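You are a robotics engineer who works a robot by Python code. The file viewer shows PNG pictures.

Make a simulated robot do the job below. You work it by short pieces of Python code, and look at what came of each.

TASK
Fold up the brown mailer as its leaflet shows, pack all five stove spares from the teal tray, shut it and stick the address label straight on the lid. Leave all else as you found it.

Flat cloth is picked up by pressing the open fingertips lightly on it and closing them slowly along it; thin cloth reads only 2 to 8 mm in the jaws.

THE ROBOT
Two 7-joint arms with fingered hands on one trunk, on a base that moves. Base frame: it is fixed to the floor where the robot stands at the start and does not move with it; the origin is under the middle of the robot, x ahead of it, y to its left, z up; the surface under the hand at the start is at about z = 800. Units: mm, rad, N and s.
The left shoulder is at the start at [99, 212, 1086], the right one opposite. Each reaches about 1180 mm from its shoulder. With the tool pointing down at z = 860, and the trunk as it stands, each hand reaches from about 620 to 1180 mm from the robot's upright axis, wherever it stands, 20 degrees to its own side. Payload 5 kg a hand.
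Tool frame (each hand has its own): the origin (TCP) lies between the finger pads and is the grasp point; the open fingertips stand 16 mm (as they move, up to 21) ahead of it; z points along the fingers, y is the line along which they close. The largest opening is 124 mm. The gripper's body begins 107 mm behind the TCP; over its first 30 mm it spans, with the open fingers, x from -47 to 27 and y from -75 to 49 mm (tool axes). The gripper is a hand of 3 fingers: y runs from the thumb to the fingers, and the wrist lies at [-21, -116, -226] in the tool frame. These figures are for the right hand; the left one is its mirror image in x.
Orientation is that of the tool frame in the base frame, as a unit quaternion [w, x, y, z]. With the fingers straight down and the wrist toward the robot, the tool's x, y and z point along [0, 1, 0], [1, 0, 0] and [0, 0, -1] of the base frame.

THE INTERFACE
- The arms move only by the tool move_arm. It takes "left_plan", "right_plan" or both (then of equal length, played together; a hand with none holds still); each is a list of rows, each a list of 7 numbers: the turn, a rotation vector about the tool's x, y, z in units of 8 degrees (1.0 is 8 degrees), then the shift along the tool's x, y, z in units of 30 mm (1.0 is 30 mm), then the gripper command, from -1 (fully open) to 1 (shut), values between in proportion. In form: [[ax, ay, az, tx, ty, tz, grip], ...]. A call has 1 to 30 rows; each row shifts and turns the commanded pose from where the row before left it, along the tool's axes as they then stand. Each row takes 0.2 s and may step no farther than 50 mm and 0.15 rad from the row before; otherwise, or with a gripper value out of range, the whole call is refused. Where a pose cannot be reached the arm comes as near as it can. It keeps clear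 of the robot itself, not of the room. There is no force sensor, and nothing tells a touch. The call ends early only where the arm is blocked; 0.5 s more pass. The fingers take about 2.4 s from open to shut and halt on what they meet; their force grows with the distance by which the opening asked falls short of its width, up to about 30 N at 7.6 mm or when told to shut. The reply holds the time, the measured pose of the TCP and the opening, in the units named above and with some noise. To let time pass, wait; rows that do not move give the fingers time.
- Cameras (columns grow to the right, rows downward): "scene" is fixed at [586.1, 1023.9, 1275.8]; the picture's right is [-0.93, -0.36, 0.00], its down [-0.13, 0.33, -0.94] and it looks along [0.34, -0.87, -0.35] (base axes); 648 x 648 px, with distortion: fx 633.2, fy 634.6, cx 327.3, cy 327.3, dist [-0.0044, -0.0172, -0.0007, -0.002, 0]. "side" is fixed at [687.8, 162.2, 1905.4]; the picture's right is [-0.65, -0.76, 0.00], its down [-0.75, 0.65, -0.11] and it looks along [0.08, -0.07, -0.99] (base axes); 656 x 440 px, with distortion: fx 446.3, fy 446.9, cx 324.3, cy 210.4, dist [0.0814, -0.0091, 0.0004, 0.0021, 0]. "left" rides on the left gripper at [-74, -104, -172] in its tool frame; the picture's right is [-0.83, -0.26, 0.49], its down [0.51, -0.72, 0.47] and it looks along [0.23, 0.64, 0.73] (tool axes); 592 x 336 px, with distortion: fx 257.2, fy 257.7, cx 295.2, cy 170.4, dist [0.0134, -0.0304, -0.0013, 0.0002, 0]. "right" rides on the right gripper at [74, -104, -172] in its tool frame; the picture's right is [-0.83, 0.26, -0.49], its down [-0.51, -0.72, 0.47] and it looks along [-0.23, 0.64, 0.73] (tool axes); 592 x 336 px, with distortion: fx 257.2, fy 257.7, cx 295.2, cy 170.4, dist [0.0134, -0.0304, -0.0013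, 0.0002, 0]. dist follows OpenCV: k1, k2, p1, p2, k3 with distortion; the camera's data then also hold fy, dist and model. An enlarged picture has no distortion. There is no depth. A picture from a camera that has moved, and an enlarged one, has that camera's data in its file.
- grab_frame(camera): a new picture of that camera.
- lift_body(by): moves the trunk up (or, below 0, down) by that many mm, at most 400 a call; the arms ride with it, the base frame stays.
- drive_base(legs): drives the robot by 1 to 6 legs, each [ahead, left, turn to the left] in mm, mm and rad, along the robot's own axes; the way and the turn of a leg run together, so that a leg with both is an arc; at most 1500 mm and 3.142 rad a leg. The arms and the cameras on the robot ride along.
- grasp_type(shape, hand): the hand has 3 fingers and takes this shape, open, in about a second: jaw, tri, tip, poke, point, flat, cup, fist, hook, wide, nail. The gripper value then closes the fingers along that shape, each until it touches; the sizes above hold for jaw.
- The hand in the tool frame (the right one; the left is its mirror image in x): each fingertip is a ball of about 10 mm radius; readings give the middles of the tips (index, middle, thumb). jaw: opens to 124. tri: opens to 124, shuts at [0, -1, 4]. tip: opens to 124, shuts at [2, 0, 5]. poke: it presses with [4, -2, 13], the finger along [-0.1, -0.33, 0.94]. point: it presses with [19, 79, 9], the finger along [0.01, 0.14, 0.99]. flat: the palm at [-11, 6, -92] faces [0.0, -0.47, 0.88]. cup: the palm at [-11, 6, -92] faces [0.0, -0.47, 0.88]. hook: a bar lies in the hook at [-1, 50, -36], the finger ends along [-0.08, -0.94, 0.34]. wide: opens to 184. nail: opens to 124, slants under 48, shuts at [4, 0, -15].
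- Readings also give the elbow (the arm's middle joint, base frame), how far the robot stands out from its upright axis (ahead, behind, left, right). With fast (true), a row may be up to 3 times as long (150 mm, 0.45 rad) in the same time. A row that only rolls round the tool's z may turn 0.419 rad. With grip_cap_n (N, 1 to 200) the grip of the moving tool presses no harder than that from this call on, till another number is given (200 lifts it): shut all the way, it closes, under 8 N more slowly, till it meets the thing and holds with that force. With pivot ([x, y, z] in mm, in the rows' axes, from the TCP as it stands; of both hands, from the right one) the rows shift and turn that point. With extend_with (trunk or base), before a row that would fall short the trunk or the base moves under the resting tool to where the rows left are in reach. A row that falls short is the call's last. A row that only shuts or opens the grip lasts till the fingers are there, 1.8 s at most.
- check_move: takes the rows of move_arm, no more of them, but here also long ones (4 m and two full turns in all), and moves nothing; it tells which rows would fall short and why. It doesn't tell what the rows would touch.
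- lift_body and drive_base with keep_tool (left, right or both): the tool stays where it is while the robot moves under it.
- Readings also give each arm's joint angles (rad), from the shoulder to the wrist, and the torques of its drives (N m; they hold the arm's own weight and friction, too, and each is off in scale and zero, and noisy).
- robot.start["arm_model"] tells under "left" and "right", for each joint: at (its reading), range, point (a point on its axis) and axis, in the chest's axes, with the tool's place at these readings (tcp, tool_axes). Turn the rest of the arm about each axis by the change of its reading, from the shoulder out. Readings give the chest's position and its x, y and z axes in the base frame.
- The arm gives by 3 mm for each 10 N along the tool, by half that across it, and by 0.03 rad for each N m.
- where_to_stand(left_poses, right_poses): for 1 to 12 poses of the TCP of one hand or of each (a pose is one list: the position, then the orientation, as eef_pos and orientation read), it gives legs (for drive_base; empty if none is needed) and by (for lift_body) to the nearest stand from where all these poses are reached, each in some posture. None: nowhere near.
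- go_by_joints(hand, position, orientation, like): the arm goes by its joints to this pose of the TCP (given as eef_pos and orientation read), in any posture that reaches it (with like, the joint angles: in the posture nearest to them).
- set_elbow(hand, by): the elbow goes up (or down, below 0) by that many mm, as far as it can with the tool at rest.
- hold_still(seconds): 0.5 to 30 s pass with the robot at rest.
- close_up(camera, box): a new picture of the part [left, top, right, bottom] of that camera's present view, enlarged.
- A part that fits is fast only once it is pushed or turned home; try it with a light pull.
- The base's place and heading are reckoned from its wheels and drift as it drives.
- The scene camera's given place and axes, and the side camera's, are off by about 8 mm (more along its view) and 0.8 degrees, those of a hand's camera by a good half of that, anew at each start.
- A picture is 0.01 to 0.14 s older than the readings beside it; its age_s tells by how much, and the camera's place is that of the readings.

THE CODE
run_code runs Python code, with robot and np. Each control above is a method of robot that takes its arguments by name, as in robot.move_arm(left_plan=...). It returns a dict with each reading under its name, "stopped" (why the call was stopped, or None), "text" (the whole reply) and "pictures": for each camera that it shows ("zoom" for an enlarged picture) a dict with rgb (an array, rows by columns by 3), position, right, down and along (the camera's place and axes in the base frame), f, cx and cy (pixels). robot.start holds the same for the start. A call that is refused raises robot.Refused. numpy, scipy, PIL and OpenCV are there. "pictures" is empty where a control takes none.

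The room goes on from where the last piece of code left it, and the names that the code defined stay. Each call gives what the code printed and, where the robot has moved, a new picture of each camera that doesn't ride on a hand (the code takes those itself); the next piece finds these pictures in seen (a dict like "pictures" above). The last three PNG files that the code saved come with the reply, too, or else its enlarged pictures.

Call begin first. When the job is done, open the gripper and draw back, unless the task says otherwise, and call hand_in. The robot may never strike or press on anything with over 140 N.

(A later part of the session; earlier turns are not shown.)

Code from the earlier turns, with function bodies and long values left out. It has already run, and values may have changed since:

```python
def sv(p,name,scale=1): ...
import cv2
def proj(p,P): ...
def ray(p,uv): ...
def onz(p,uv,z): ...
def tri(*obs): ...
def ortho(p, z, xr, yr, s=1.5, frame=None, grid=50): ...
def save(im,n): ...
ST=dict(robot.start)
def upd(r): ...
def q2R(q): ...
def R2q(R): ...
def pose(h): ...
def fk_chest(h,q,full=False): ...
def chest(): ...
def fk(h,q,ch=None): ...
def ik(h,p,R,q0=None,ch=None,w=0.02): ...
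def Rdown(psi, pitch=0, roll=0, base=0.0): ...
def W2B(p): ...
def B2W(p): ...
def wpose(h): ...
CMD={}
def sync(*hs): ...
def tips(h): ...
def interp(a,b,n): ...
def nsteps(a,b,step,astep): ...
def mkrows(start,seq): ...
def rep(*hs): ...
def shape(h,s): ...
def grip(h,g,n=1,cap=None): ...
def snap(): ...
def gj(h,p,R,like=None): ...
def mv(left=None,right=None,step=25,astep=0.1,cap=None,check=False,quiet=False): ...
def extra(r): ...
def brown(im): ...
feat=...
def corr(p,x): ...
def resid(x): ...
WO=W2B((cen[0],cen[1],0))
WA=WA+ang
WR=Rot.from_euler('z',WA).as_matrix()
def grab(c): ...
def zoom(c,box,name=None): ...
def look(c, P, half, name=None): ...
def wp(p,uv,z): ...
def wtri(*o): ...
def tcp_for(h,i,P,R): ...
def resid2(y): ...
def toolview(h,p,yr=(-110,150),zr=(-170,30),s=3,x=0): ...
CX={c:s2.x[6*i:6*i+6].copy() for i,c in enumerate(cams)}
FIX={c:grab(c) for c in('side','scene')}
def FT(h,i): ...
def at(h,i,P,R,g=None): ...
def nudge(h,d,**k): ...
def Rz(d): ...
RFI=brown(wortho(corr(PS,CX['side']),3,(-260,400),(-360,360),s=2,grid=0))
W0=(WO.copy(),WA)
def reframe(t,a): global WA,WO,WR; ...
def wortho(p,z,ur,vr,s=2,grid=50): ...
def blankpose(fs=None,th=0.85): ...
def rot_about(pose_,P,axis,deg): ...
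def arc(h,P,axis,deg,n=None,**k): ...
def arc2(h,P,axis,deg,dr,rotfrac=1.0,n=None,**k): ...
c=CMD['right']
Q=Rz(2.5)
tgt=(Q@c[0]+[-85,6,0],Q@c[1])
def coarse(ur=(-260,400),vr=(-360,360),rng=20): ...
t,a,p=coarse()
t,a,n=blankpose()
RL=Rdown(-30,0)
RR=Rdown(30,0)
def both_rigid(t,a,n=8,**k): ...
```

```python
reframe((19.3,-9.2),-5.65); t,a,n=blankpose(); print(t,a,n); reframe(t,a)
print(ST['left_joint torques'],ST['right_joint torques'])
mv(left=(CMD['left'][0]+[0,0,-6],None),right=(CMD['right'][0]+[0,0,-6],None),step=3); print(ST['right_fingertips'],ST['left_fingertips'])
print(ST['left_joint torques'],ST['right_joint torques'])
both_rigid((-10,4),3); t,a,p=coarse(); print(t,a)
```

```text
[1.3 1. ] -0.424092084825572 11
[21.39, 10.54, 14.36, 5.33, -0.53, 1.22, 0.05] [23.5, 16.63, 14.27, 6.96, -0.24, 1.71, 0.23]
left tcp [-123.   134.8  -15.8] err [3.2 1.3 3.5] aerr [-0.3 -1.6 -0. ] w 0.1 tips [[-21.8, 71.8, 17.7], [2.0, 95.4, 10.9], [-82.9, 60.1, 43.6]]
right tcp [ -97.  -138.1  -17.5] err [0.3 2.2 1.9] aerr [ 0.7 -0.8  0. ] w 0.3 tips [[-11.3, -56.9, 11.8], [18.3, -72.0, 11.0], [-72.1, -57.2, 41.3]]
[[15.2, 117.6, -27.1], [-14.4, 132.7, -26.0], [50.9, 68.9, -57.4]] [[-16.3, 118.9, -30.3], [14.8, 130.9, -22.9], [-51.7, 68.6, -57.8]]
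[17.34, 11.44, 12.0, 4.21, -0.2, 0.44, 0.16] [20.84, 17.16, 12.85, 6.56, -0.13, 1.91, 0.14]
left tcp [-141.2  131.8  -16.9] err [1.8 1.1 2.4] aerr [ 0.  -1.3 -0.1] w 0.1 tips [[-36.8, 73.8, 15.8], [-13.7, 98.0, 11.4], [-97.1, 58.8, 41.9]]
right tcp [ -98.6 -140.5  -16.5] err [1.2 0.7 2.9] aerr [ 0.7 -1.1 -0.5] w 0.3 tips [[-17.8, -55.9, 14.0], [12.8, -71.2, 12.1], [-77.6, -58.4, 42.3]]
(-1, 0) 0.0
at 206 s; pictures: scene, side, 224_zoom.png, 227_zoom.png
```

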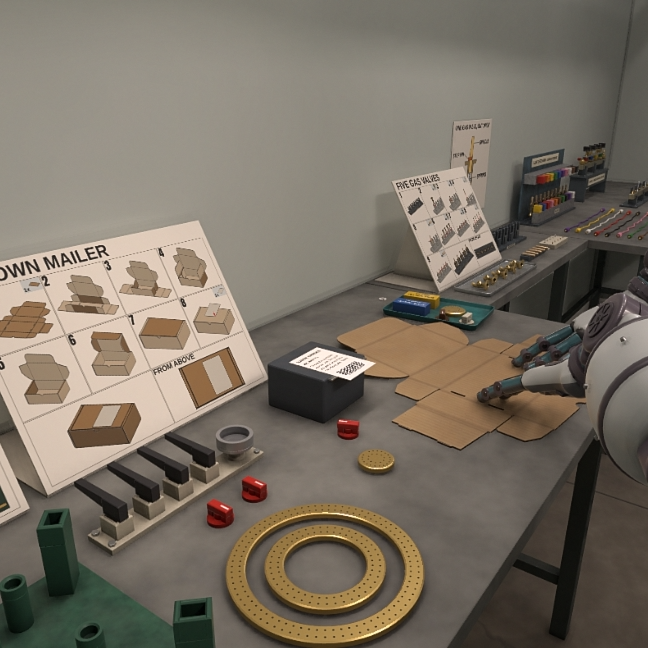

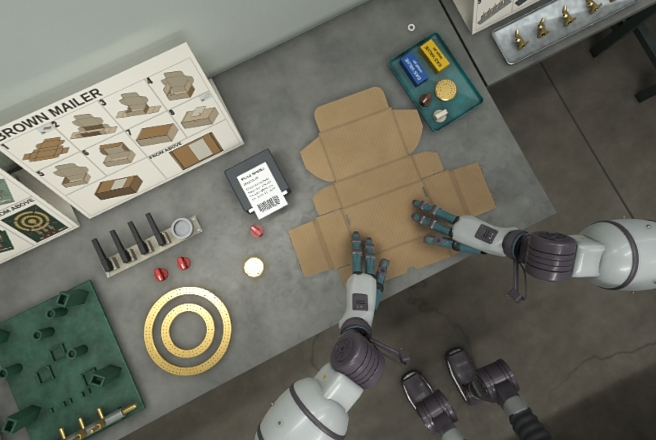

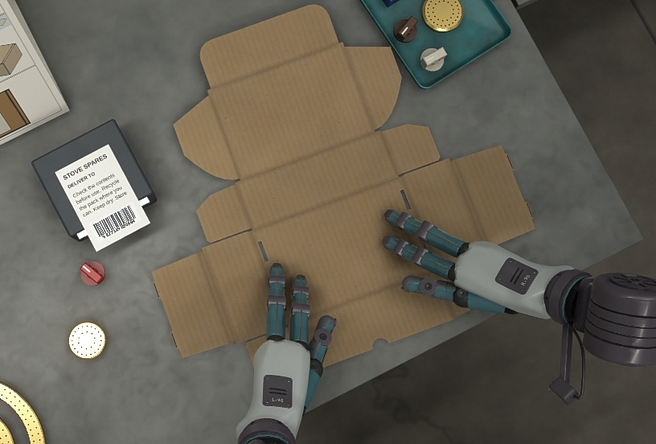

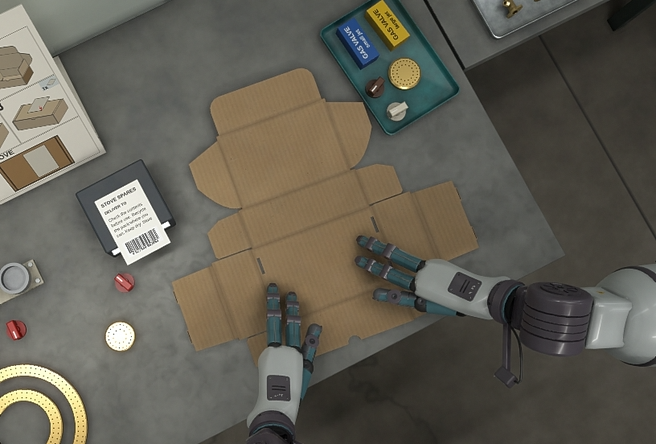

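```python
mv(left=(CMD['left'][0]+[0,30,110],None),right=(CMD['right'][0]+[0,-30,110],None),quiet=True)
def setnail(h,g=0.3):
    shape(h,'nail'); grip(h,-1,1); grip(h,0,1); grip(h,g,2); print(h,ST[h+'_fingertips'])
setnail('left'); setnail('right')
RL=Rdown(0,-5);RR=Rdown(0,-5)
mv(left=at('left',0,(147,135,70),RL),right=at('right',0,(147,-135,70),RR))
t,a,n=blankpose(); print(t,a,n)
mv(left=at('left',0,(147,135,22),RL),right=at('right',0,(147,-135,22),RR),step=12)
look('left',(140,135,3),50,'a.png');look('right',(140,-135,3),50,'b.png')
```

```text
left [[-3.3, 31.1, -14.4], [13.4, -5.2, -57.2], [-3.9, -32.9, -16.3]]
right [[3.0, 31.1, -14.1], [-12.2, -4.4, -56.9], [2.5, -31.5, -16.2]]
left tcp [116.5 138.7  57.9] err [ 1.7  0.4 -0.5] aerr [ 0.3 -0.1 -0.2] w 42.3 tips [[148.7, 135.3, 69.6], [117.7, 151.6, 114.1], [86.1, 135.4, 76.4]]
right tcp [ 115.  -137.8   58.2] err [ 0.2  0.2 -0.5] aerr [ 0.1 -0.1 -0.1] w 42.7 tips [[147.2, -134.8, 69.6], [115.4, -150.1, 115.2], [85.0, -135.2, 77.0]]
[-0.9  0.5] -0.142297407761349 10
left tcp [116.2 139.6  11.2] err [1.5 1.3 0.8] aerr [ 0.3 -0.1 -0.2] w 42.3 tips [[148.4, 136.1, 22.9], [117.4, 152.4, 67.4], [85.9, 136.2, 29.7]]
right tcp [ 115.6 -138.     9.4] err [ 0.8 -0.  -1.3] aerr [ 0.1 -0.1 -0.1] w 42.7 tips [[147.8, -135.1, 20.8], [116.1, -150.3, 66.4], [85.6, -135.5, 28.2]]
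at 221 s; pictures: scene, side, a.png, b.png
```

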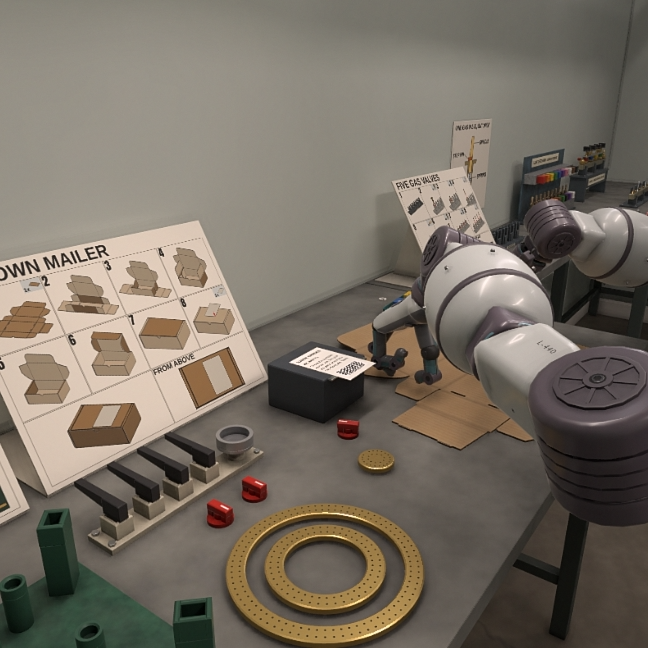

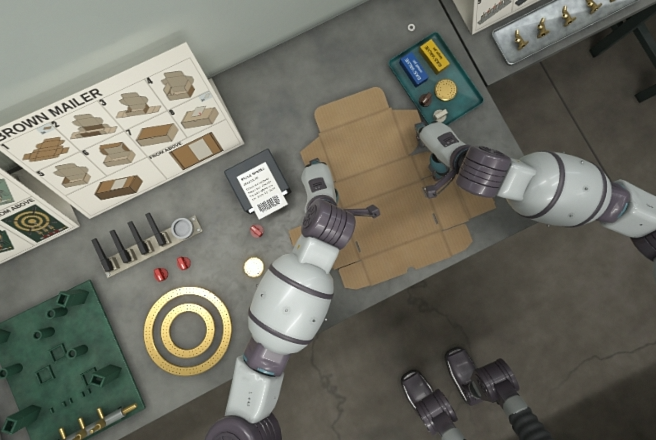

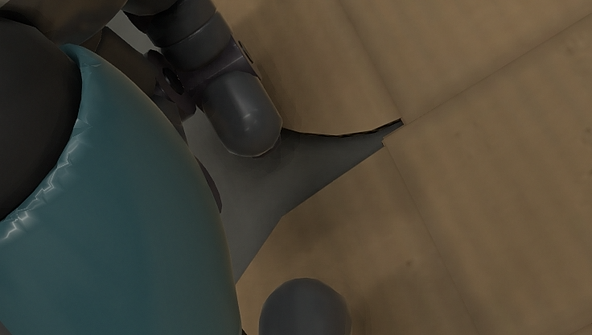

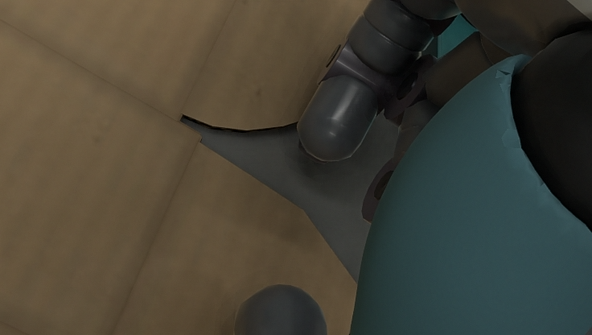

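```python
mv(left=at('left',0,(144,135,9.5),RL),right=at('right',0,(144,-135,9.5),RR),step=4)
mv(left=at('left',0,(136,135,9.5),RL),right=at('right',0,(136,-135,9.5),RR),step=4)
d=np.degrees(W0[1]-WA); print(d,B2W(W0[0]))
both_rigid((-64,-5),d,n=14); reframe((-64,-5),d); print(blankpose())
```

```text
left tcp [113.9 140.5  -1.8] err [2.2 2.2 0.3] aerr [ 0.2 -0.2 -0.3] w 42.3 tips [[146.1, 137.0, 9.9], [115.0, 153.4, 54.4], [83.6, 137.2, 16.6]]
right tcp [ 111.6 -136.8   -2.3] err [-0.2  1.2 -0.5] aerr [ 0.1 -0.1 -0.3] w 43.1 tips [[143.8, -132.7, 10.1], [112.0, -149.1, 54.7], [81.6, -134.2, 16.5]]
left tcp [104.6 140.7  -2.4] err [ 0.8  2.4 -0.3] aerr [ 0.3 -0.1 -0.2] w 43.1 tips [[137.7, 137.4, 9.7], [105.7, 153.5, 53.8], [74.2, 137.3, 16.1]]
right tcp [ 104.5 -137.7   -1.1] err [0.7 1.5 1.7] aerr [ 0.1 -0.4 -0. ] w 43.6 tips [[137.5, -135.6, 11.6], [104.7, -150.0, 56.0], [74.4, -135.3, 17.6]]
6.672199089620297 [16.8 -0.7  0. ]
left tcp [ 24.1 144.5  -0.9] err [1.1 0.  1.2] aerr [ 0.3 -0.3 -0.3] w 43.1 tips [[57.4, 145.0, 11.3], [23.6, 157.3, 55.3], [-5.7, 137.6, 17.4]]
right tcp [  55.5 -130.9   -0.6] err [0.2 0.3 2.2] aerr [-0.1 -0.4 -0. ] w 42.9 tips [[87.0, -124.2, 11.1], [57.1, -142.8, 56.5], [25.3, -131.8, 18.0]]
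(array([ 2.5, -3. ]), np.float64(-0.8366731446032544), 8)
at 226 s; pictures: scene, side, 249_zoom.png
```

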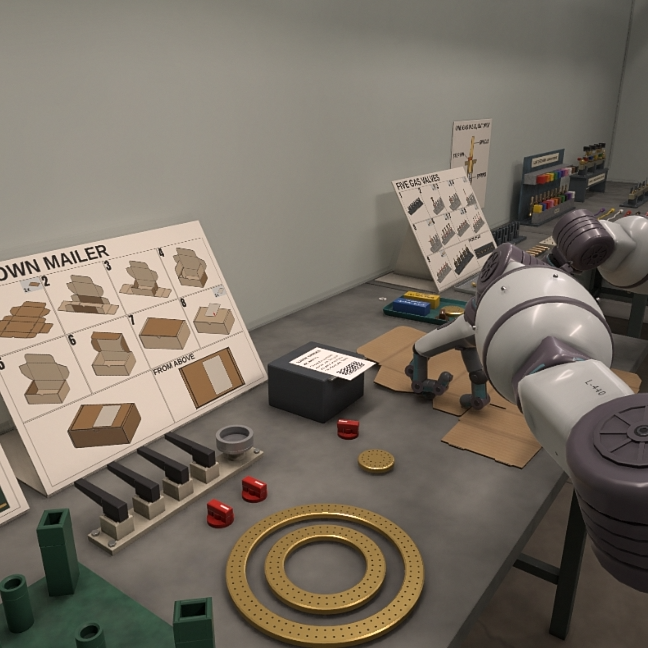

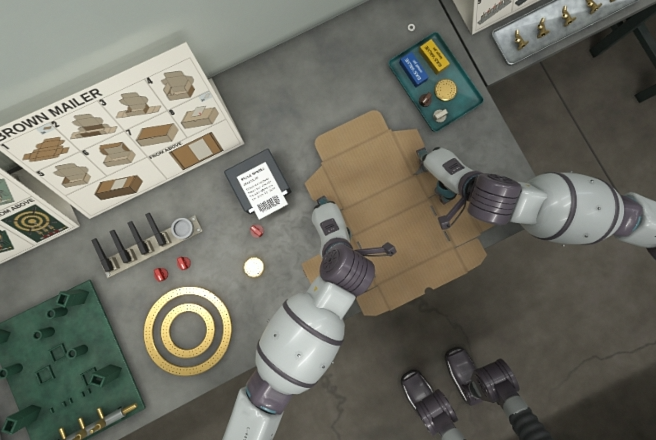

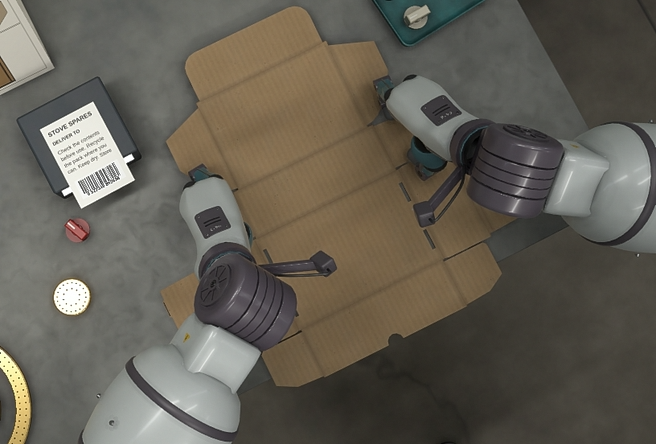

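```python
mv(left=(CMD['left'][0]+[4,0,3],None),right=(CMD['right'][0]+[4,0,3],None),quiet=True)
mv(left=(CMD['left'][0]+[0,0,90],None),right=(CMD['right'][0]+[0,0,90],None),quiet=True)
shape('right','jaw'); grip('right',-1,2)
mv(left=((-60,250,130),Rdown(-30,15)),right=((0,-200,120),Rdown(60)),quiet=True)
t,a,n=blankpose(); print(t,a,n); reframe(t,a)
RR=Rdown(85); mv(right=[((20,-115,50),RR)],quiet=True); mv(right=((20,-115,14.5),RR),step=8)
RL=Rdown(-30,30)
w=[at('left',2,(-170,75,60),RL),at('left',2,(-165,70,-15),RL)]
mv(left=w,check=True); mv(left=w); print(ST['left_joint angles'],ST['left_elbow'])
mv(left=at('left',2,(-127,50,-15),RL),step=8)
look('right',(-125,50,0),70,'a.png'); look('left',(-125,50,0),70,'b.png')
```

```text
[ 1.  -2.4] -0.6865233005267886 16
right tcp [  20.3 -114.6   15.6] err [0.3 0.4 1.1] aerr [ 0.8 -0.1  0.1] w 118.3 tips [[16.6, -42.8, 12.1], [40.6, -44.5, 12.3], [13.9, -187.1, 12.5]]
left hand would fall short: row 3, 4, 5, 6, 7, 8, 9 (row 3: joint 4 at its end (1 is at the shoulder); short by 20.0 mm and 0.017 rad; another posture of the arm reaches the last pose; with extend_with the robot looks for a place from which the rows are in reach)
left fingertips at the last pose, as now bent (base frame): [[493.0, 59.0, 815.0], [469.0, 107.0, 833.0], [455.0, 99.0, 784.0]]
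STOPPED None ['left hand out of reach, approached as far as the arm can: row 3 (row 3: joint 4 at its end (1 is at the shoulder); short by 22.0 mm and 0.017 rad)']
left tcp [-80.1 208.  112.5] err [ 52.5 152.7 125.3] aerr [ 5.7 10.   0.3] w 42.8 tips [[-60.1, 192.8, 136.6], [-92.0, 229.9, 164.4], [-112.3, 222.4, 117.4]]
Traceback (most recent call last):
  File "code33", line 9, in <module>
    mv(left=w,check=True); mv(left=w); print(ST['left_joint angles'],ST['left_elbow'])
                           ~~^^^^^^^^
  File "code13", line 23, in mv
    print('STOPPED',r['stopped'],ex); rep(*W.keys()); sync(*W.keys()); raise RuntimeError('stopped')
                                                                       ^^^^^^^^^^^^^^^^^^^^^^^^^^^^^
RuntimeError: stopped
at 237 s; pictures: scene, side, 256_zoom.png
```

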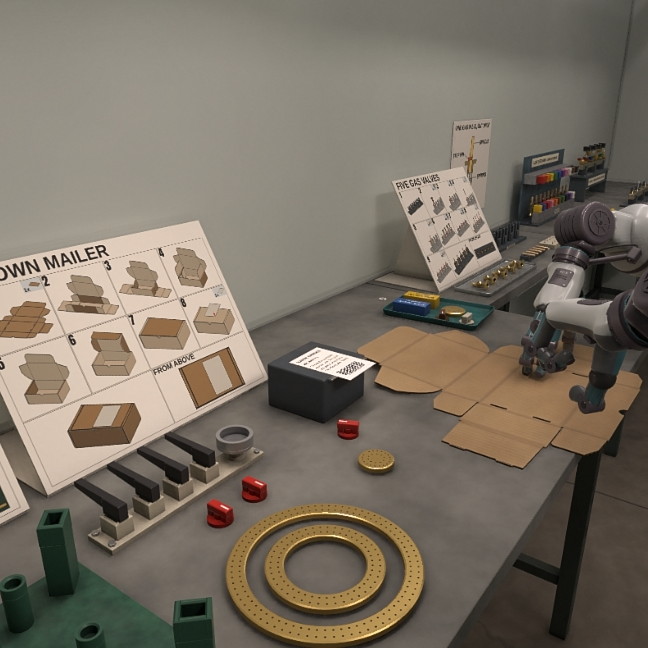

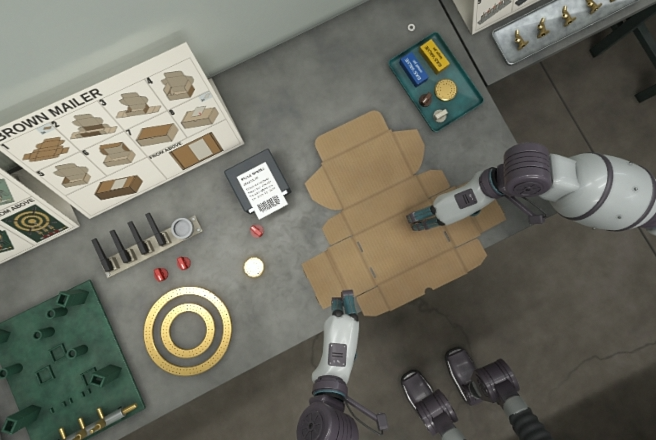

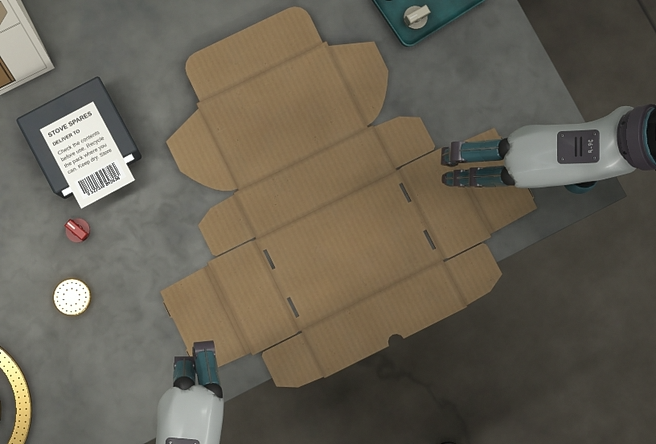

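```python
def reach(h,ps,back=0,up=0,q0=None):
    c,C=chest(); q=ST[h+'_joint angles'] if q0 is None else q0; out=[]
    for x in ps:
        q,err,mg,P=ik(h,W2B(x[0]),WR@x[1],q0=q,ch=(c+WR@[-back,0,up],C)); out.append(('%.2f'%mg if err<2 else 'X%d'%err))
    return out,q,B2W(P[3])
print(B2W(ST['chest position']),B2W(np.r_[ST['robot x, y, heading'][:2],800]))
for back in (100,140,180):
    print(back,reach('left',[at('left',2,(-165,70,-15),Rdown(-30,30)),at('left',2,(-127,50,-15),Rdown(-30,30)),at('left',2,(-80,50,60),Rdown(-20,20)),at('left',0,(345,15,10),Rdown(-10,-5)),at('left',0,(265,130,10),Rdown(-10,-5))],back))
```

```text
[-561.6  -16.3  391.8] [-629.4  -12.5    0. ]
100 (['0.18', '0.26', '0.28', '0.51', '0.88'], array([ 1.7,  0.5, -1.2,  1.2,  0.9, -1.1,  0.5]), array([-241.6,  396.1,  228.3]))
140 (['0.26', '0.34', '0.37', 'X17', 'X1672'], array([ 2.5, -0.1, -0.4,  0. ,  2. , -2. , -3. ]), array([-264.7,  122.1,  591.4]))
180 (['0.35', '0.43', '0.47', 'X83', 'X1688'], array([ 2.4, -0.1, -0.3,  0. ,  2.1, -2. , -3. ]), array([-290.9,  147. ,  568.9]))
at 237 s; pictures: none, as the robot has not moved
```

```python
mv(left=((0,210,150),Rdown(-30,0)),right=(CMD['right'][0]+[0,0,130],None),quiet=True)
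r=upd(robot.drive_base(legs=[[-130,0,0]])); print(r['robot x, y, heading'],extra(r)); sync()
DR=[np.eye(3),np.zeros(3)]   # drift correction of the fixed cameras
def fixcorr(p,c):
    p=corr(p,CX[c]); p['cam']=c
    if c in('side','scene'):
        p['position']=DR[0]@p['position']+DR[1]
        for k in('right','down','along'): p[k]=DR[0]@p[k]
    return p
def grab(c): return fixcorr(robot.grab_frame(camera=c)['pictures'][c],c)
def zoom(c,box,name=None):
    p=fixcorr(robot.close_up(camera=c,box=[int(b) for b in box])['pictures']['zoom'],c)
    if name: sv(p,name)
    return p
def matchpts(p,fs=None,th=0.85):
    I=brown(wortho(p,3,(-260,400),(-360,360),s=2,grid=0)); A=[];B=[]; hh,ww=p['rgb'].shape[:2]
    for (u,v) in (fs or feat):
        c4=proj(p,W2B([(u+a,v+b,3) for a in(-18,18) for b in(-18,18)])); d=(W2B((u,v,3))-p['position'])
        if d@p['along']/np.linalg.norm(d)<0.6 or c4.min()<0 or c4[:,0].max()>ww or c4[:,1].max()>hh: continue
        r,c=int((400-u)*2),int((360-v)*2); T=RFI[r-36:r+36,c-36:c+36]; S=I[r-70:r+70,c-70:c+70]
        _,mx,_,(x,y)=cv2.minMaxLoc(cv2.matchTemplate(S,T,cv2.TM_CCOEFF_NORMED))
        if mx>th: A.append((u,v));B.append((u+(34-y)/2,v+(34-x)/2))
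    return A,B
def fit2(A,B):
    M,inl=cv2.estimateAffinePartial2D(np.array(A,np.float32),np.array(B,np.float32),ransacReprojThreshold=2.5)
    an=np.arctan2(M[1,0],M[0,0]); k=inl.ravel()>0; A=np.array(A)[k];B=np.array(B)[k]; Rm=np.array([[np.cos(an),-np.sin(an)],[np.sin(an),np.cos(an)]])
    return (B-A@Rm.T).mean(0),np.degrees(an),int(inl.sum())
AA=[];BB=[]
for (u,v,z,ps) in((40,170,140,45),(-20,170,140,15)):
    mv(left=((u,v,z),Rdown(-ps)),right=((u,-v,z),Rdown(ps)),quiet=True)
    for c in('left','right'):
        A,B=matchpts(grab(c)); AA+=A;BB+=B; print(c,fit2(A,B))
t,a,n=fit2(AA,BB); print(t,a,n)
def drift(t,a):
    global FIX,W0
    Q=Rz(a); sh=W2B((t[0],t[1],0))-Q@WO
    DR[0]=Q@DR[0]; DR[1]=Q@DR[1]+sh; W0=(Q@W0[0]+sh,W0[1]+np.radians(a)); reframe(t,a); FIX={c:grab(c) for c in('side','scene')}
drift(t,a); print(blankpose())
```

```text
[-136.8, 174.2, -0.261] []
left (array([ 1.7, -1.3]), np.float64(-0.08722706658298408), 15)
right (array([-1.7, -0.9]), np.float64(0.03580490632600266), 14)
left (array([-0.7, -0.9]), np.float64(-0.08217663410631676), 12)
right (array([-0.8, -1.4]), np.float64(-0.048581135840894775), 12)
[-0.7 -1.1] 0.0016583198066114115 45
(array([0.1, 0.1]), np.float64(-0.010272731824262922), 14)
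at 245 s; pictures: scene, side, 272_zoom.png
```

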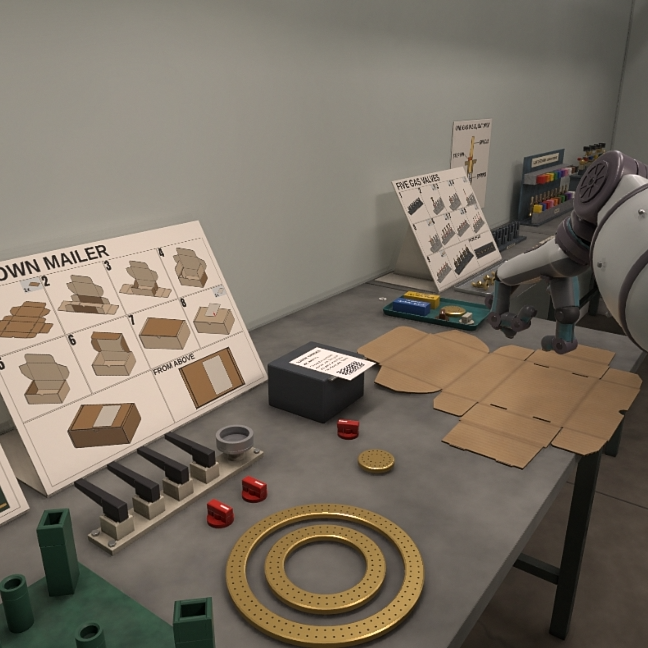

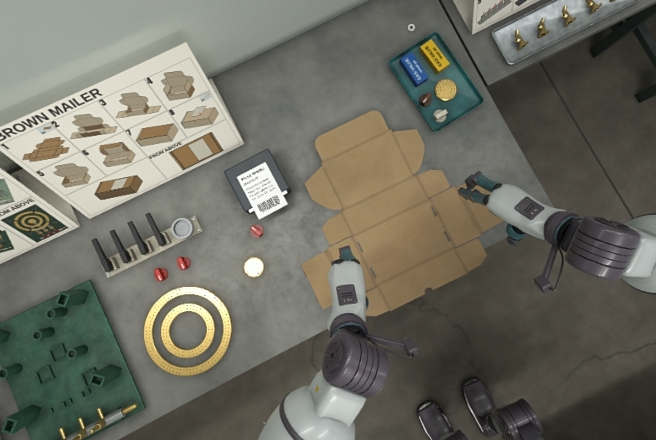

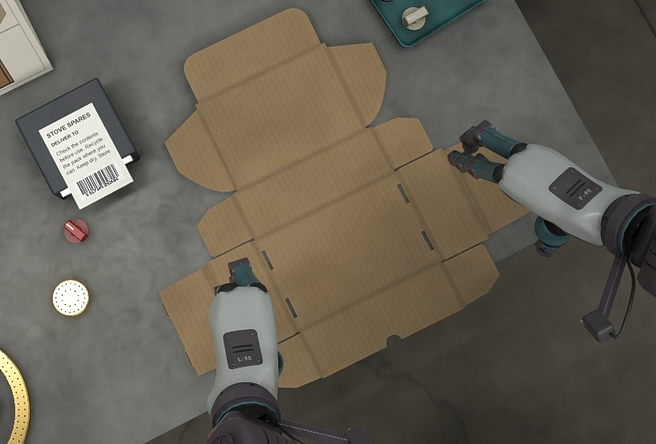

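```python
grip('right',0.5,1); grip('right',-1,2); print(ST['right_fingertips'])
RR=Rdown(85); mv(right=[((20,-115,60),RR)],quiet=True); mv(right=((20,-115,13.5),RR),step=8)
RL=Rdown(-30,30)
w=[at('left',2,(-170,90,70),RL),at('left',2,(-165,70,-15),RL)]
mv(left=w); print(ST['left_joint angles'],ST['left_elbow'])
mv(left=at('left',2,(-127,50,-15),RL),step=8)
look('right',(-125,50,0),70,'a.png'); look('left',(-125,50,0),70,'b.png')
```

```text
[[9.5, 71.1, 3.9], [-15.8, 71.5, 4.6], [-0.7, -73.1, 2.2]]
right tcp [  18.9 -113.9   16.6] err [-1.1  1.1  3.1] aerr [ 1.  -0.7 -0.4] w 118.9 tips [[16.2, -42.2, 13.9], [41.4, -44.2, 13.5], [12.8, -186.7, 13.1]]
left tcp [-133.7   52.6  -13.5] err [-1.  -2.7 -0.7] aerr [-0.3 -0.2  0.2] w 42.8 tips [[-118.5, 40.1, 15.2], [-154.4, 79.7, 32.9], [-166.1, 67.2, -15.9]]
[1.119, 0.963, -1.122, 2.285, -0.031, -0.75, 1.068] [263.4, 678.9, 934.0]
left tcp [-95.6  33.2 -11.3] err [-1.  -2.1  1.5] aerr [-0.2 -0.1  0.2] w 42.8 tips [[-80.3, 20.7, 17.4], [-116.2, 60.2, 35.2], [-128.0, 47.8, -13.6]]
at 259 s; pictures: scene, side, a.png, b.png
```

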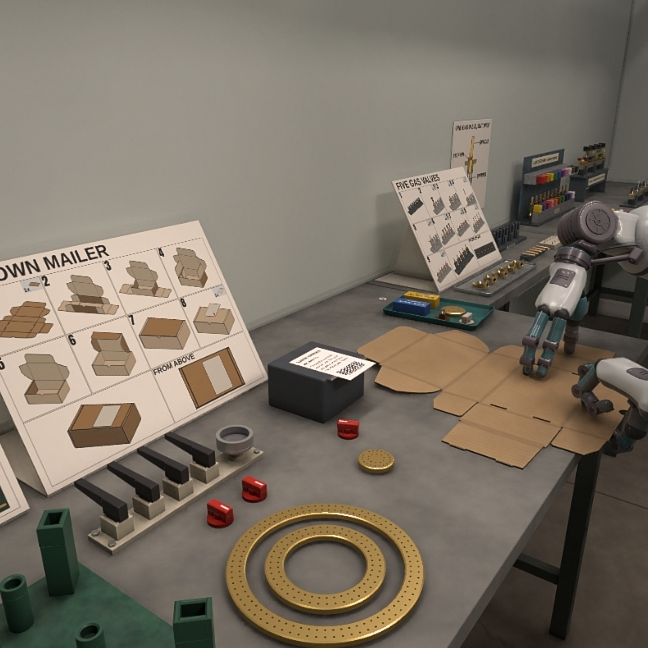

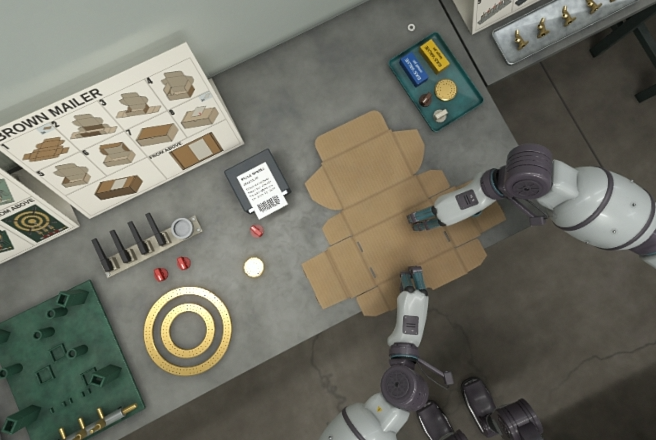

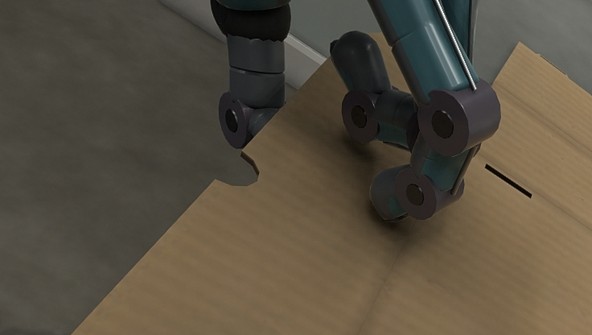

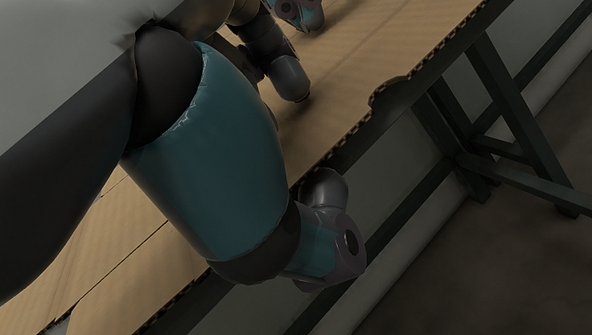

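```python
def fw(th,s=56,v=50,off=14):
    t=np.radians(th); return np.array([-67.5-s*np.cos(t)-off*np.sin(t),v,3+s*np.sin(t)-off*np.cos(t)])
def Rf(th): f=min(1,th/100); return Rdown(-30+20*f,30-15*f)
mv(left=[at('left',2,fw(th),Rf(th)) for th in range(5,121,5)])
look('scene',(-60,40,40),130,'a.png')
mv(left=[at('left',2,fw(th),Rf(th)) for th in range(115,49,-5)])
look('scene',(-60,40,40),130,'b.png')
```

```text
left tcp [-17.6  45.7  52.1] err [-0.8 -1.6  0.6] aerr [-0.3 -0.4 -0.2] w 42.8 tips [[7.5, 38.0, 74.9], [-33.4, 62.1, 105.1], [-53.3, 50.1, 59.2]]
left tcp [-78.6  37.4  34.4] err [ 0.7 -2.   0.1] aerr [-0.1 -0.2  0. ] w 42.5 tips [[-58.1, 26.5, 60.3], [-97.7, 58.3, 84.6], [-112.9, 47.1, 36.8]]
at 269 s; pictures: scene, side, a.png, b.png
```

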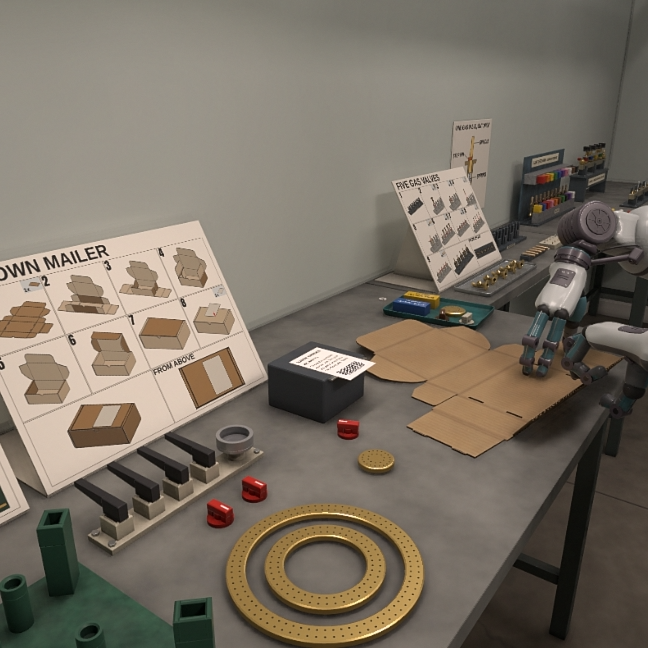

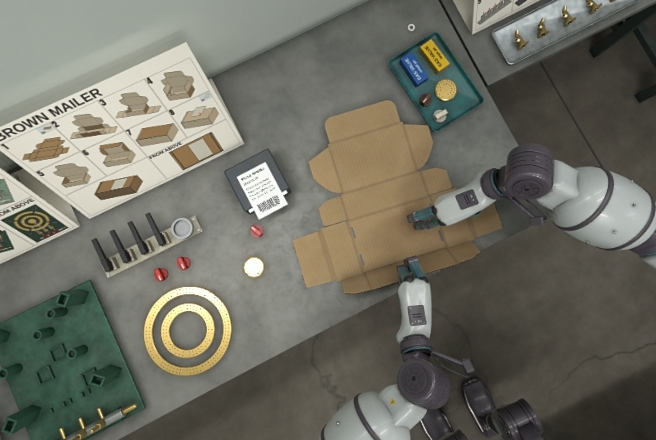

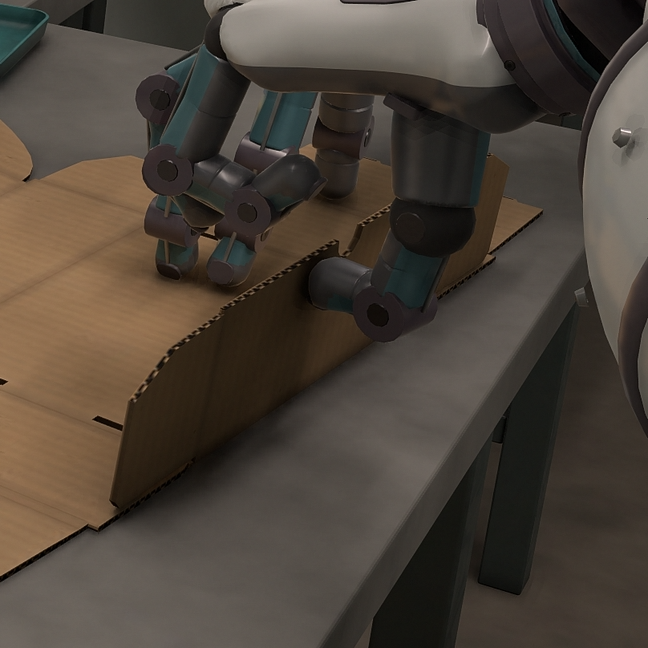

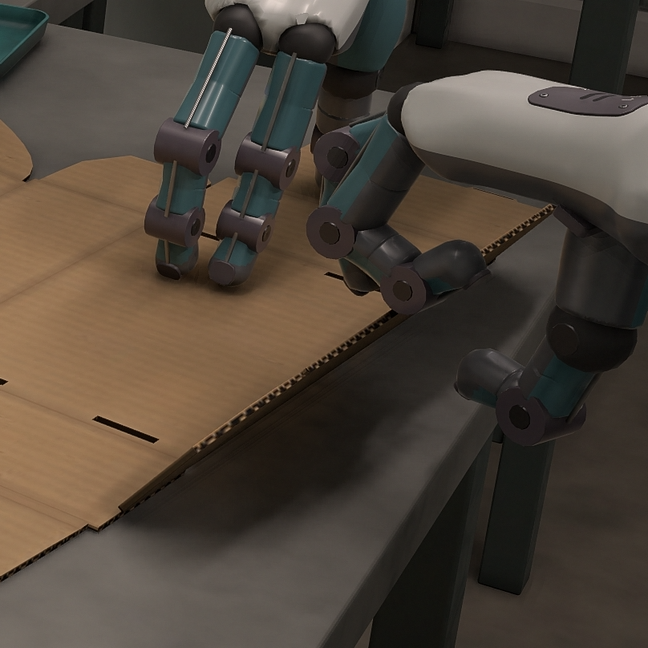

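```python
mv(left=[(CMD['left'][0]+[0,0,60],None),((-130,200,150),Rdown(-30,10))])
print(ST['right_fingertips'],ST['right_joint torques']); rep('right')
t,a,p=coarse(); print(t,a); reframe(t,a); t,a,n=blankpose(); print(t,a,n); reframe(t,a)
p=look('side',(0,0,0),200); save(wortho(p,3,(-180,180),(-280,280),s=2),'a.png'); ps=look('scene',(-70,80,40),110,'b.png')
print(B2W(FIX['side']['position']),B2W(FIX['scene']['position']))
```

```text
left tcp [-130.7  198.   150. ] err [-0.7 -2.  -0. ] aerr [-0.  -0.4  0.3] w 42.5 tips [[-108.1, 181.2, 170.3], [-136.2, 216.1, 204.5], [-161.8, 212.7, 160.0]]
[[7.8, 65.9, 5.4], [-16.0, 72.1, 4.7], [1.1, -73.1, 2.3]] [35.2, 10.66, 11.73, 5.76, 0.25, 0.82, 0.21]
right tcp [  18.5 -113.8   17.2] err [-1.5  1.2  3.7] aerr [ 1.1 -0.7 -0.5] w 118.9 tips [[17.1, -47.4, 13.1], [41.4, -43.5, 14.1], [10.4, -186.4, 13.4]]
(28, 7) -10.0
[-4.6 -1.4] 0.9649623283570414 10
[  -9.1  189.5 1109.9] [-459.5  925.4  474.5]
at 272 s; pictures: scene, side, a.png, b.png
```

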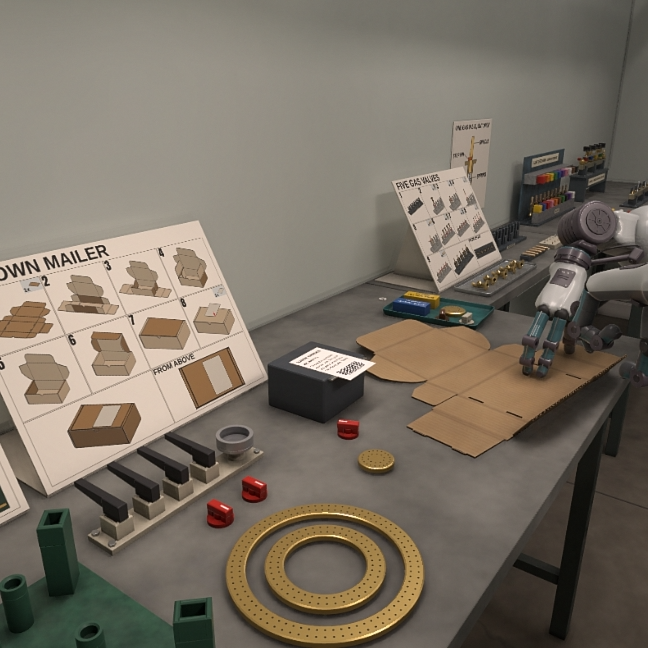

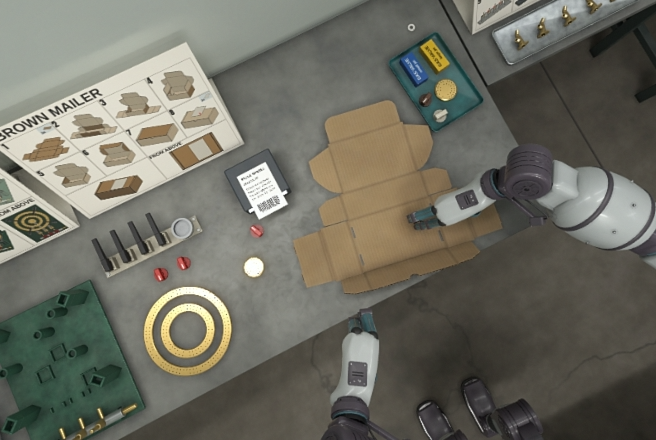

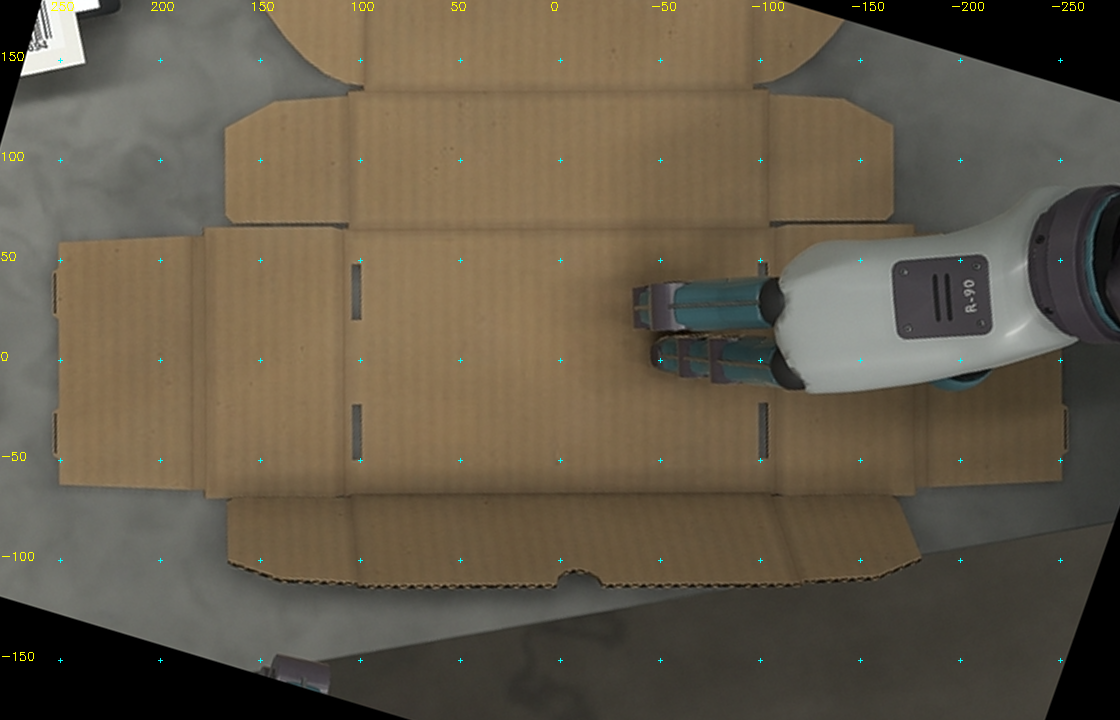

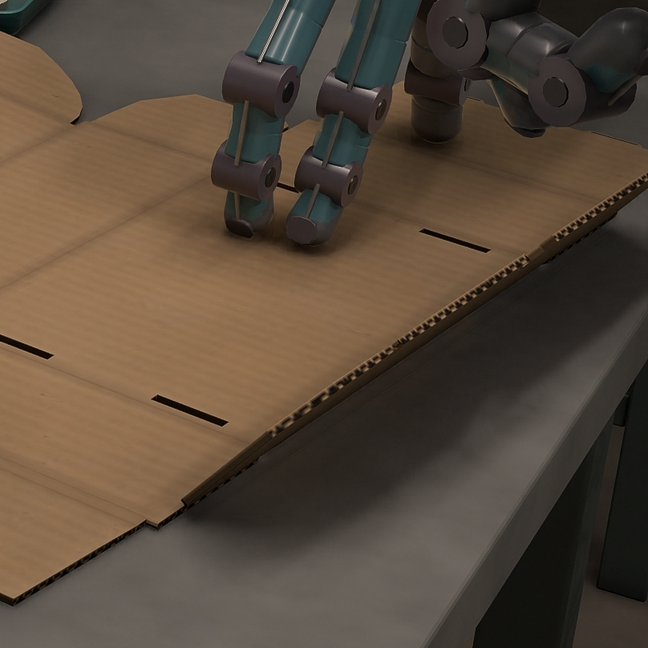

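```python
def overlay(p,segs,name=None,col=(0,255,0)):
    im=np.ascontiguousarray(np.asarray(p['rgb']).astype(np.uint8).copy())
    for s in segs:
        uv=proj(p,W2B(np.array(s,float)))
        for a,b in zip(uv[:-1],uv[1:]): cv2.line(im,tuple(int(round(x*8)) for x in a),tuple(int(round(x*8)) for x in b),col,1,cv2.LINE_AA,3)
    if name: save(im,name)
    return im
p=look('scene',(270,60,10),90)
overlay(p,[[(264,92,3),(305,92,3),(320,86,3),(327,70,3),(327,-70,3)],[(264,92,13),(305,92,13),(320,86,13),(327,70,13),(327,-70,13)],[(255,97,3),(236,157,3),(192,157,3)]],'a.png')
print(B2W(np.r_[ST['robot x, y, heading'][:2],800]),np.degrees(WA))
print(reach('left',[at('left',0,(345,15,10),Rdown(0,-5)),at('left',0,(345,60,10),Rdown(0,-5))]))
```

```text
[-761.1 -148.3    0. ] -25.31811501073993
(['X46', 'X47'], array([ 1.9,  0. , -1.5,  0.4,  1.3, -0.9,  0.3]), array([-253.5,  132.3,  286.4]))
at 272 s; pictures: a.png
```

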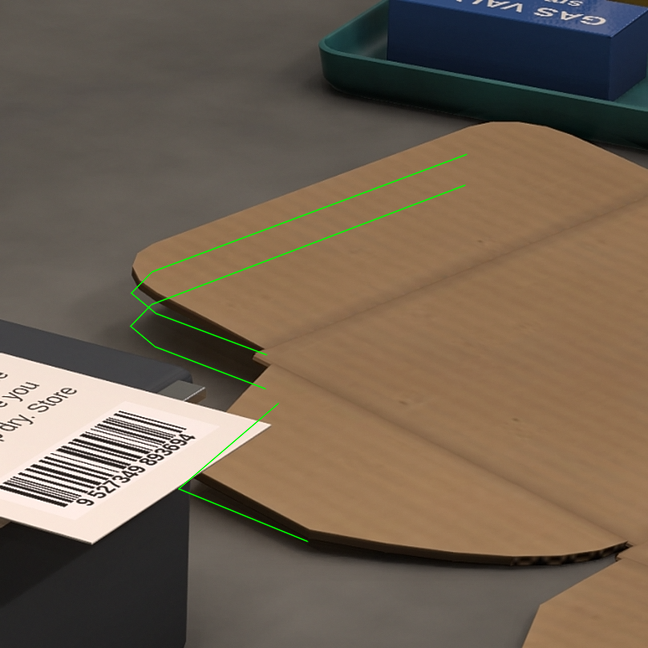

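```python
def reach(h,ps,back=0,up=0,q0=None):
    c,C=chest(); qq=np.array(ST[h+'_joint angles'] if q0 is None else q0); out=[]; fw_=np.r_[C[:2,0]/np.linalg.norm(C[:2,0]),0]
    for x in ps:
        q,err,mg,P=ik(h,W2B(x[0]),WR@x[1],q0=qq,ch=(c-back*fw_+[0,0,up],C)); out.append(('%.2f'%mg if err<2 else 'X%d'%err))
        if err<2: qq=q
    return out,qq,B2W(P[3])
def atf(f,P,R): return (np.array(P,float)-R@np.array(f,float),R)
hk=(2,46,-15); fl=(-15,130,-23); pt=(-19,76,2)
for back in(0,-60,-100):
    print(back,'hook',reach('left',[atf(hk,(345,30,12),Rdown(0,0)),atf(hk,(345,30,12),Rdown(0,8)),atf(hk,(200,30,220),Rdown(0,30)),atf(hk,(20,30,250),Rdown(-10,30))],back)[0],
      'flat',reach('right',[atf(fl,(-10,20,10),Rdown(p)) for p in(10,25,40)],back)[0],'point',reach('left',[atf(pt,P,Rdown(-105,20)) for P in((140,70,50),(80,70,80),(30,70,70))],back)[0])
```

```text
0 hook ['0.33', '0.49', '0.87', '0.37'] flat ['0.43', '0.39', '0.41'] point ['X93', 'X27', '0.25']
-60 hook ['0.58', '0.64', '0.69', '0.22'] flat ['0.31', '0.26', '0.27'] point ['X30', '0.28', '0.36']
-100 hook ['0.66', '0.71', '0.58', '0.12'] flat ['0.23', '0.17', '0.18'] point ['0.24', '0.35', '0.41']
at 272 s; pictures: none, as the robot has not moved
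```

```python
mir=lambda f:(-f[0],f[1],f[2])
print(reach('right',[atf(mir(hk),(345,-20,12),Rdown(0,0)),atf(mir(hk),(200,-20,220),Rdown(0,30)),atf(mir(hk),(20,-20,250),Rdown(10,30))])[0],reach('right',[atf(mir(pt),P,Rdown(105,20)) for P in((140,-70,50),(80,-70,80),(30,-70,70))])[0],reach('left',[atf(mir(fl),(-10,-20,10),Rdown(-p)) for p in(10,25,40)])[0])
nudge('right',[0,0,130],quiet=True); shape('right','hook'); grip('right',-1,2); print(ST['right_fingertips'])
shape('left','flat'); grip('left',-1,2); print(ST['left_fingertips'])
mv(right=((120,-130,150),Rdown(20)),quiet=True)
RL=Rdown(-25,-5,0)
mv(left=at('left',1,(0,-5,90),RL),quiet=True); mv(left=at('left',1,(0,-5,25),RL))
print(ST['left_fingertips']); look('scene',(-60,20,50),120,'a.png'); look('scene',(120,-130,190),120,'b.png')
```

```text
['0.51', '0.60', '0.36'] ['0.43', '0.53', '0.59'] ['0.36', '0.41', '0.51']
[[12.2, 41.9, -19.6], [-14.8, 45.9, -12.6], [61.8, 58.6, -51.2]]
[[-16.4, 118.8, -29.9], [16.0, 131.1, -23.8], [-51.3, 69.0, -57.6]]
left tcp [-126.6   33.5   11.5] err [ 0.4 -3.1 -1.2] aerr [-0.1 -0.1  0.2] w 0.1 tips [[-23.7, -32.0, 31.2], [0.6, -7.5, 24.0], [-81.2, -43.9, 63.0]]
[[-16.4, 118.8, -29.9], [16.0, 131.1, -23.8], [-51.3, 69.0, -57.6]]
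at 284 s; pictures: scene, side, a.png, b.png
```

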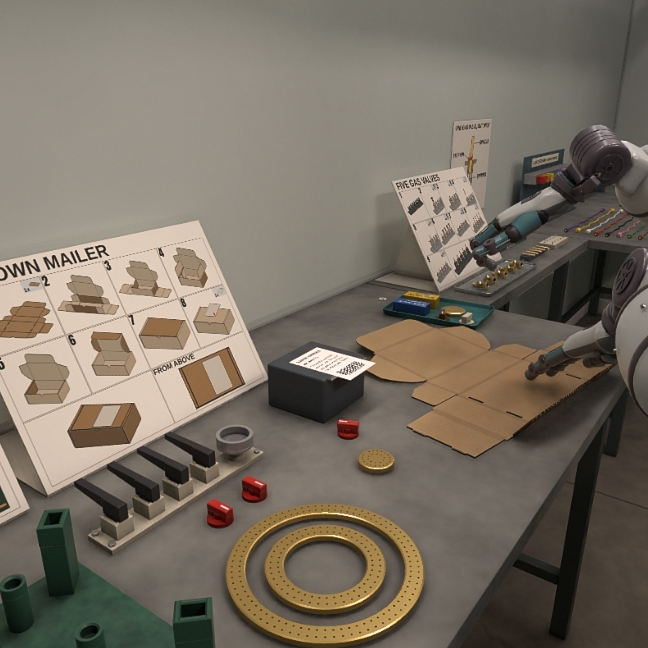

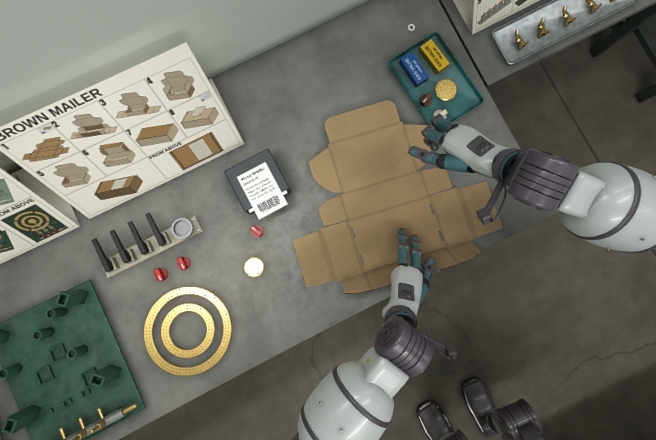

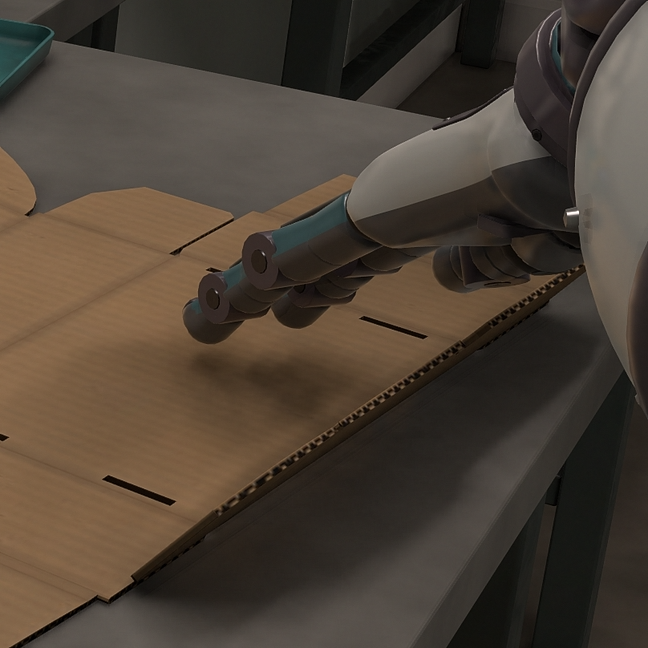

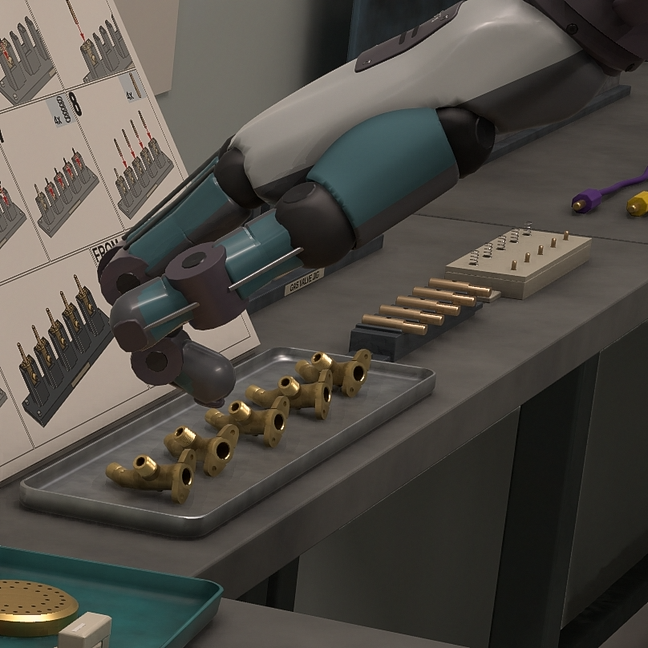

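```python
RL=Rdown(-25,-12,0)
mv(left=at('left',1,(-5,-10,20),RL),quiet=True); mv(left=at('left',1,(-5,-10,4),RL),step=5); print(ST['left_fingertips'],ST['left_joint torques'])
RR=Rdown(0,0,0)
mv(right=[at('right',1,(350,-10,90),RR),at('right',1,(350,-10,25),RR)],quiet=True); mv(right=at('right',1,(350,-10,13),RR),step=5)
mv(right=at('right',1,(314,-10,12.5),RR),step=6)
look('scene',(300,-10,30),80,'a.png'); look('right',(320,-10,15),60,'b.png')
```

```text
left tcp [-132.3   29.    10.5] err [ 0.1 -2.8  2.5] aerr [-0.2 -1.1  0.2] w 0.1 tips [[-28.2, -37.2, 17.4], [-3.8, -13.9, 10.4], [-82.5, -50.7, 53.8]]
[[-16.4, 118.8, -29.9], [14.9, 132.3, -25.2], [-51.3, 69.0, -57.6]] [26.83, 4.13, 14.65, 3.47, -0.34, 0.71, 0.11]
right tcp [304.5   4.5  -0.2] err [ 0.4 -0.3 -0.6] aerr [ 0.   0.3 -0. ] w 39.9 tips [[346.5, 16.6, 19.2], [350.5, -10.3, 12.2], [363.3, 66.2, 50.8]]
right tcp [267.8   5.6  -1.6] err [-0.3  0.8 -1.5] aerr [-0.1  0.1 -0.2] w 39.9 tips [[309.8, 17.7, 17.9], [313.7, -9.3, 11.0], [326.6, 67.3, 49.4]]
at 293 s; pictures: scene, side, a.png, b.png
```

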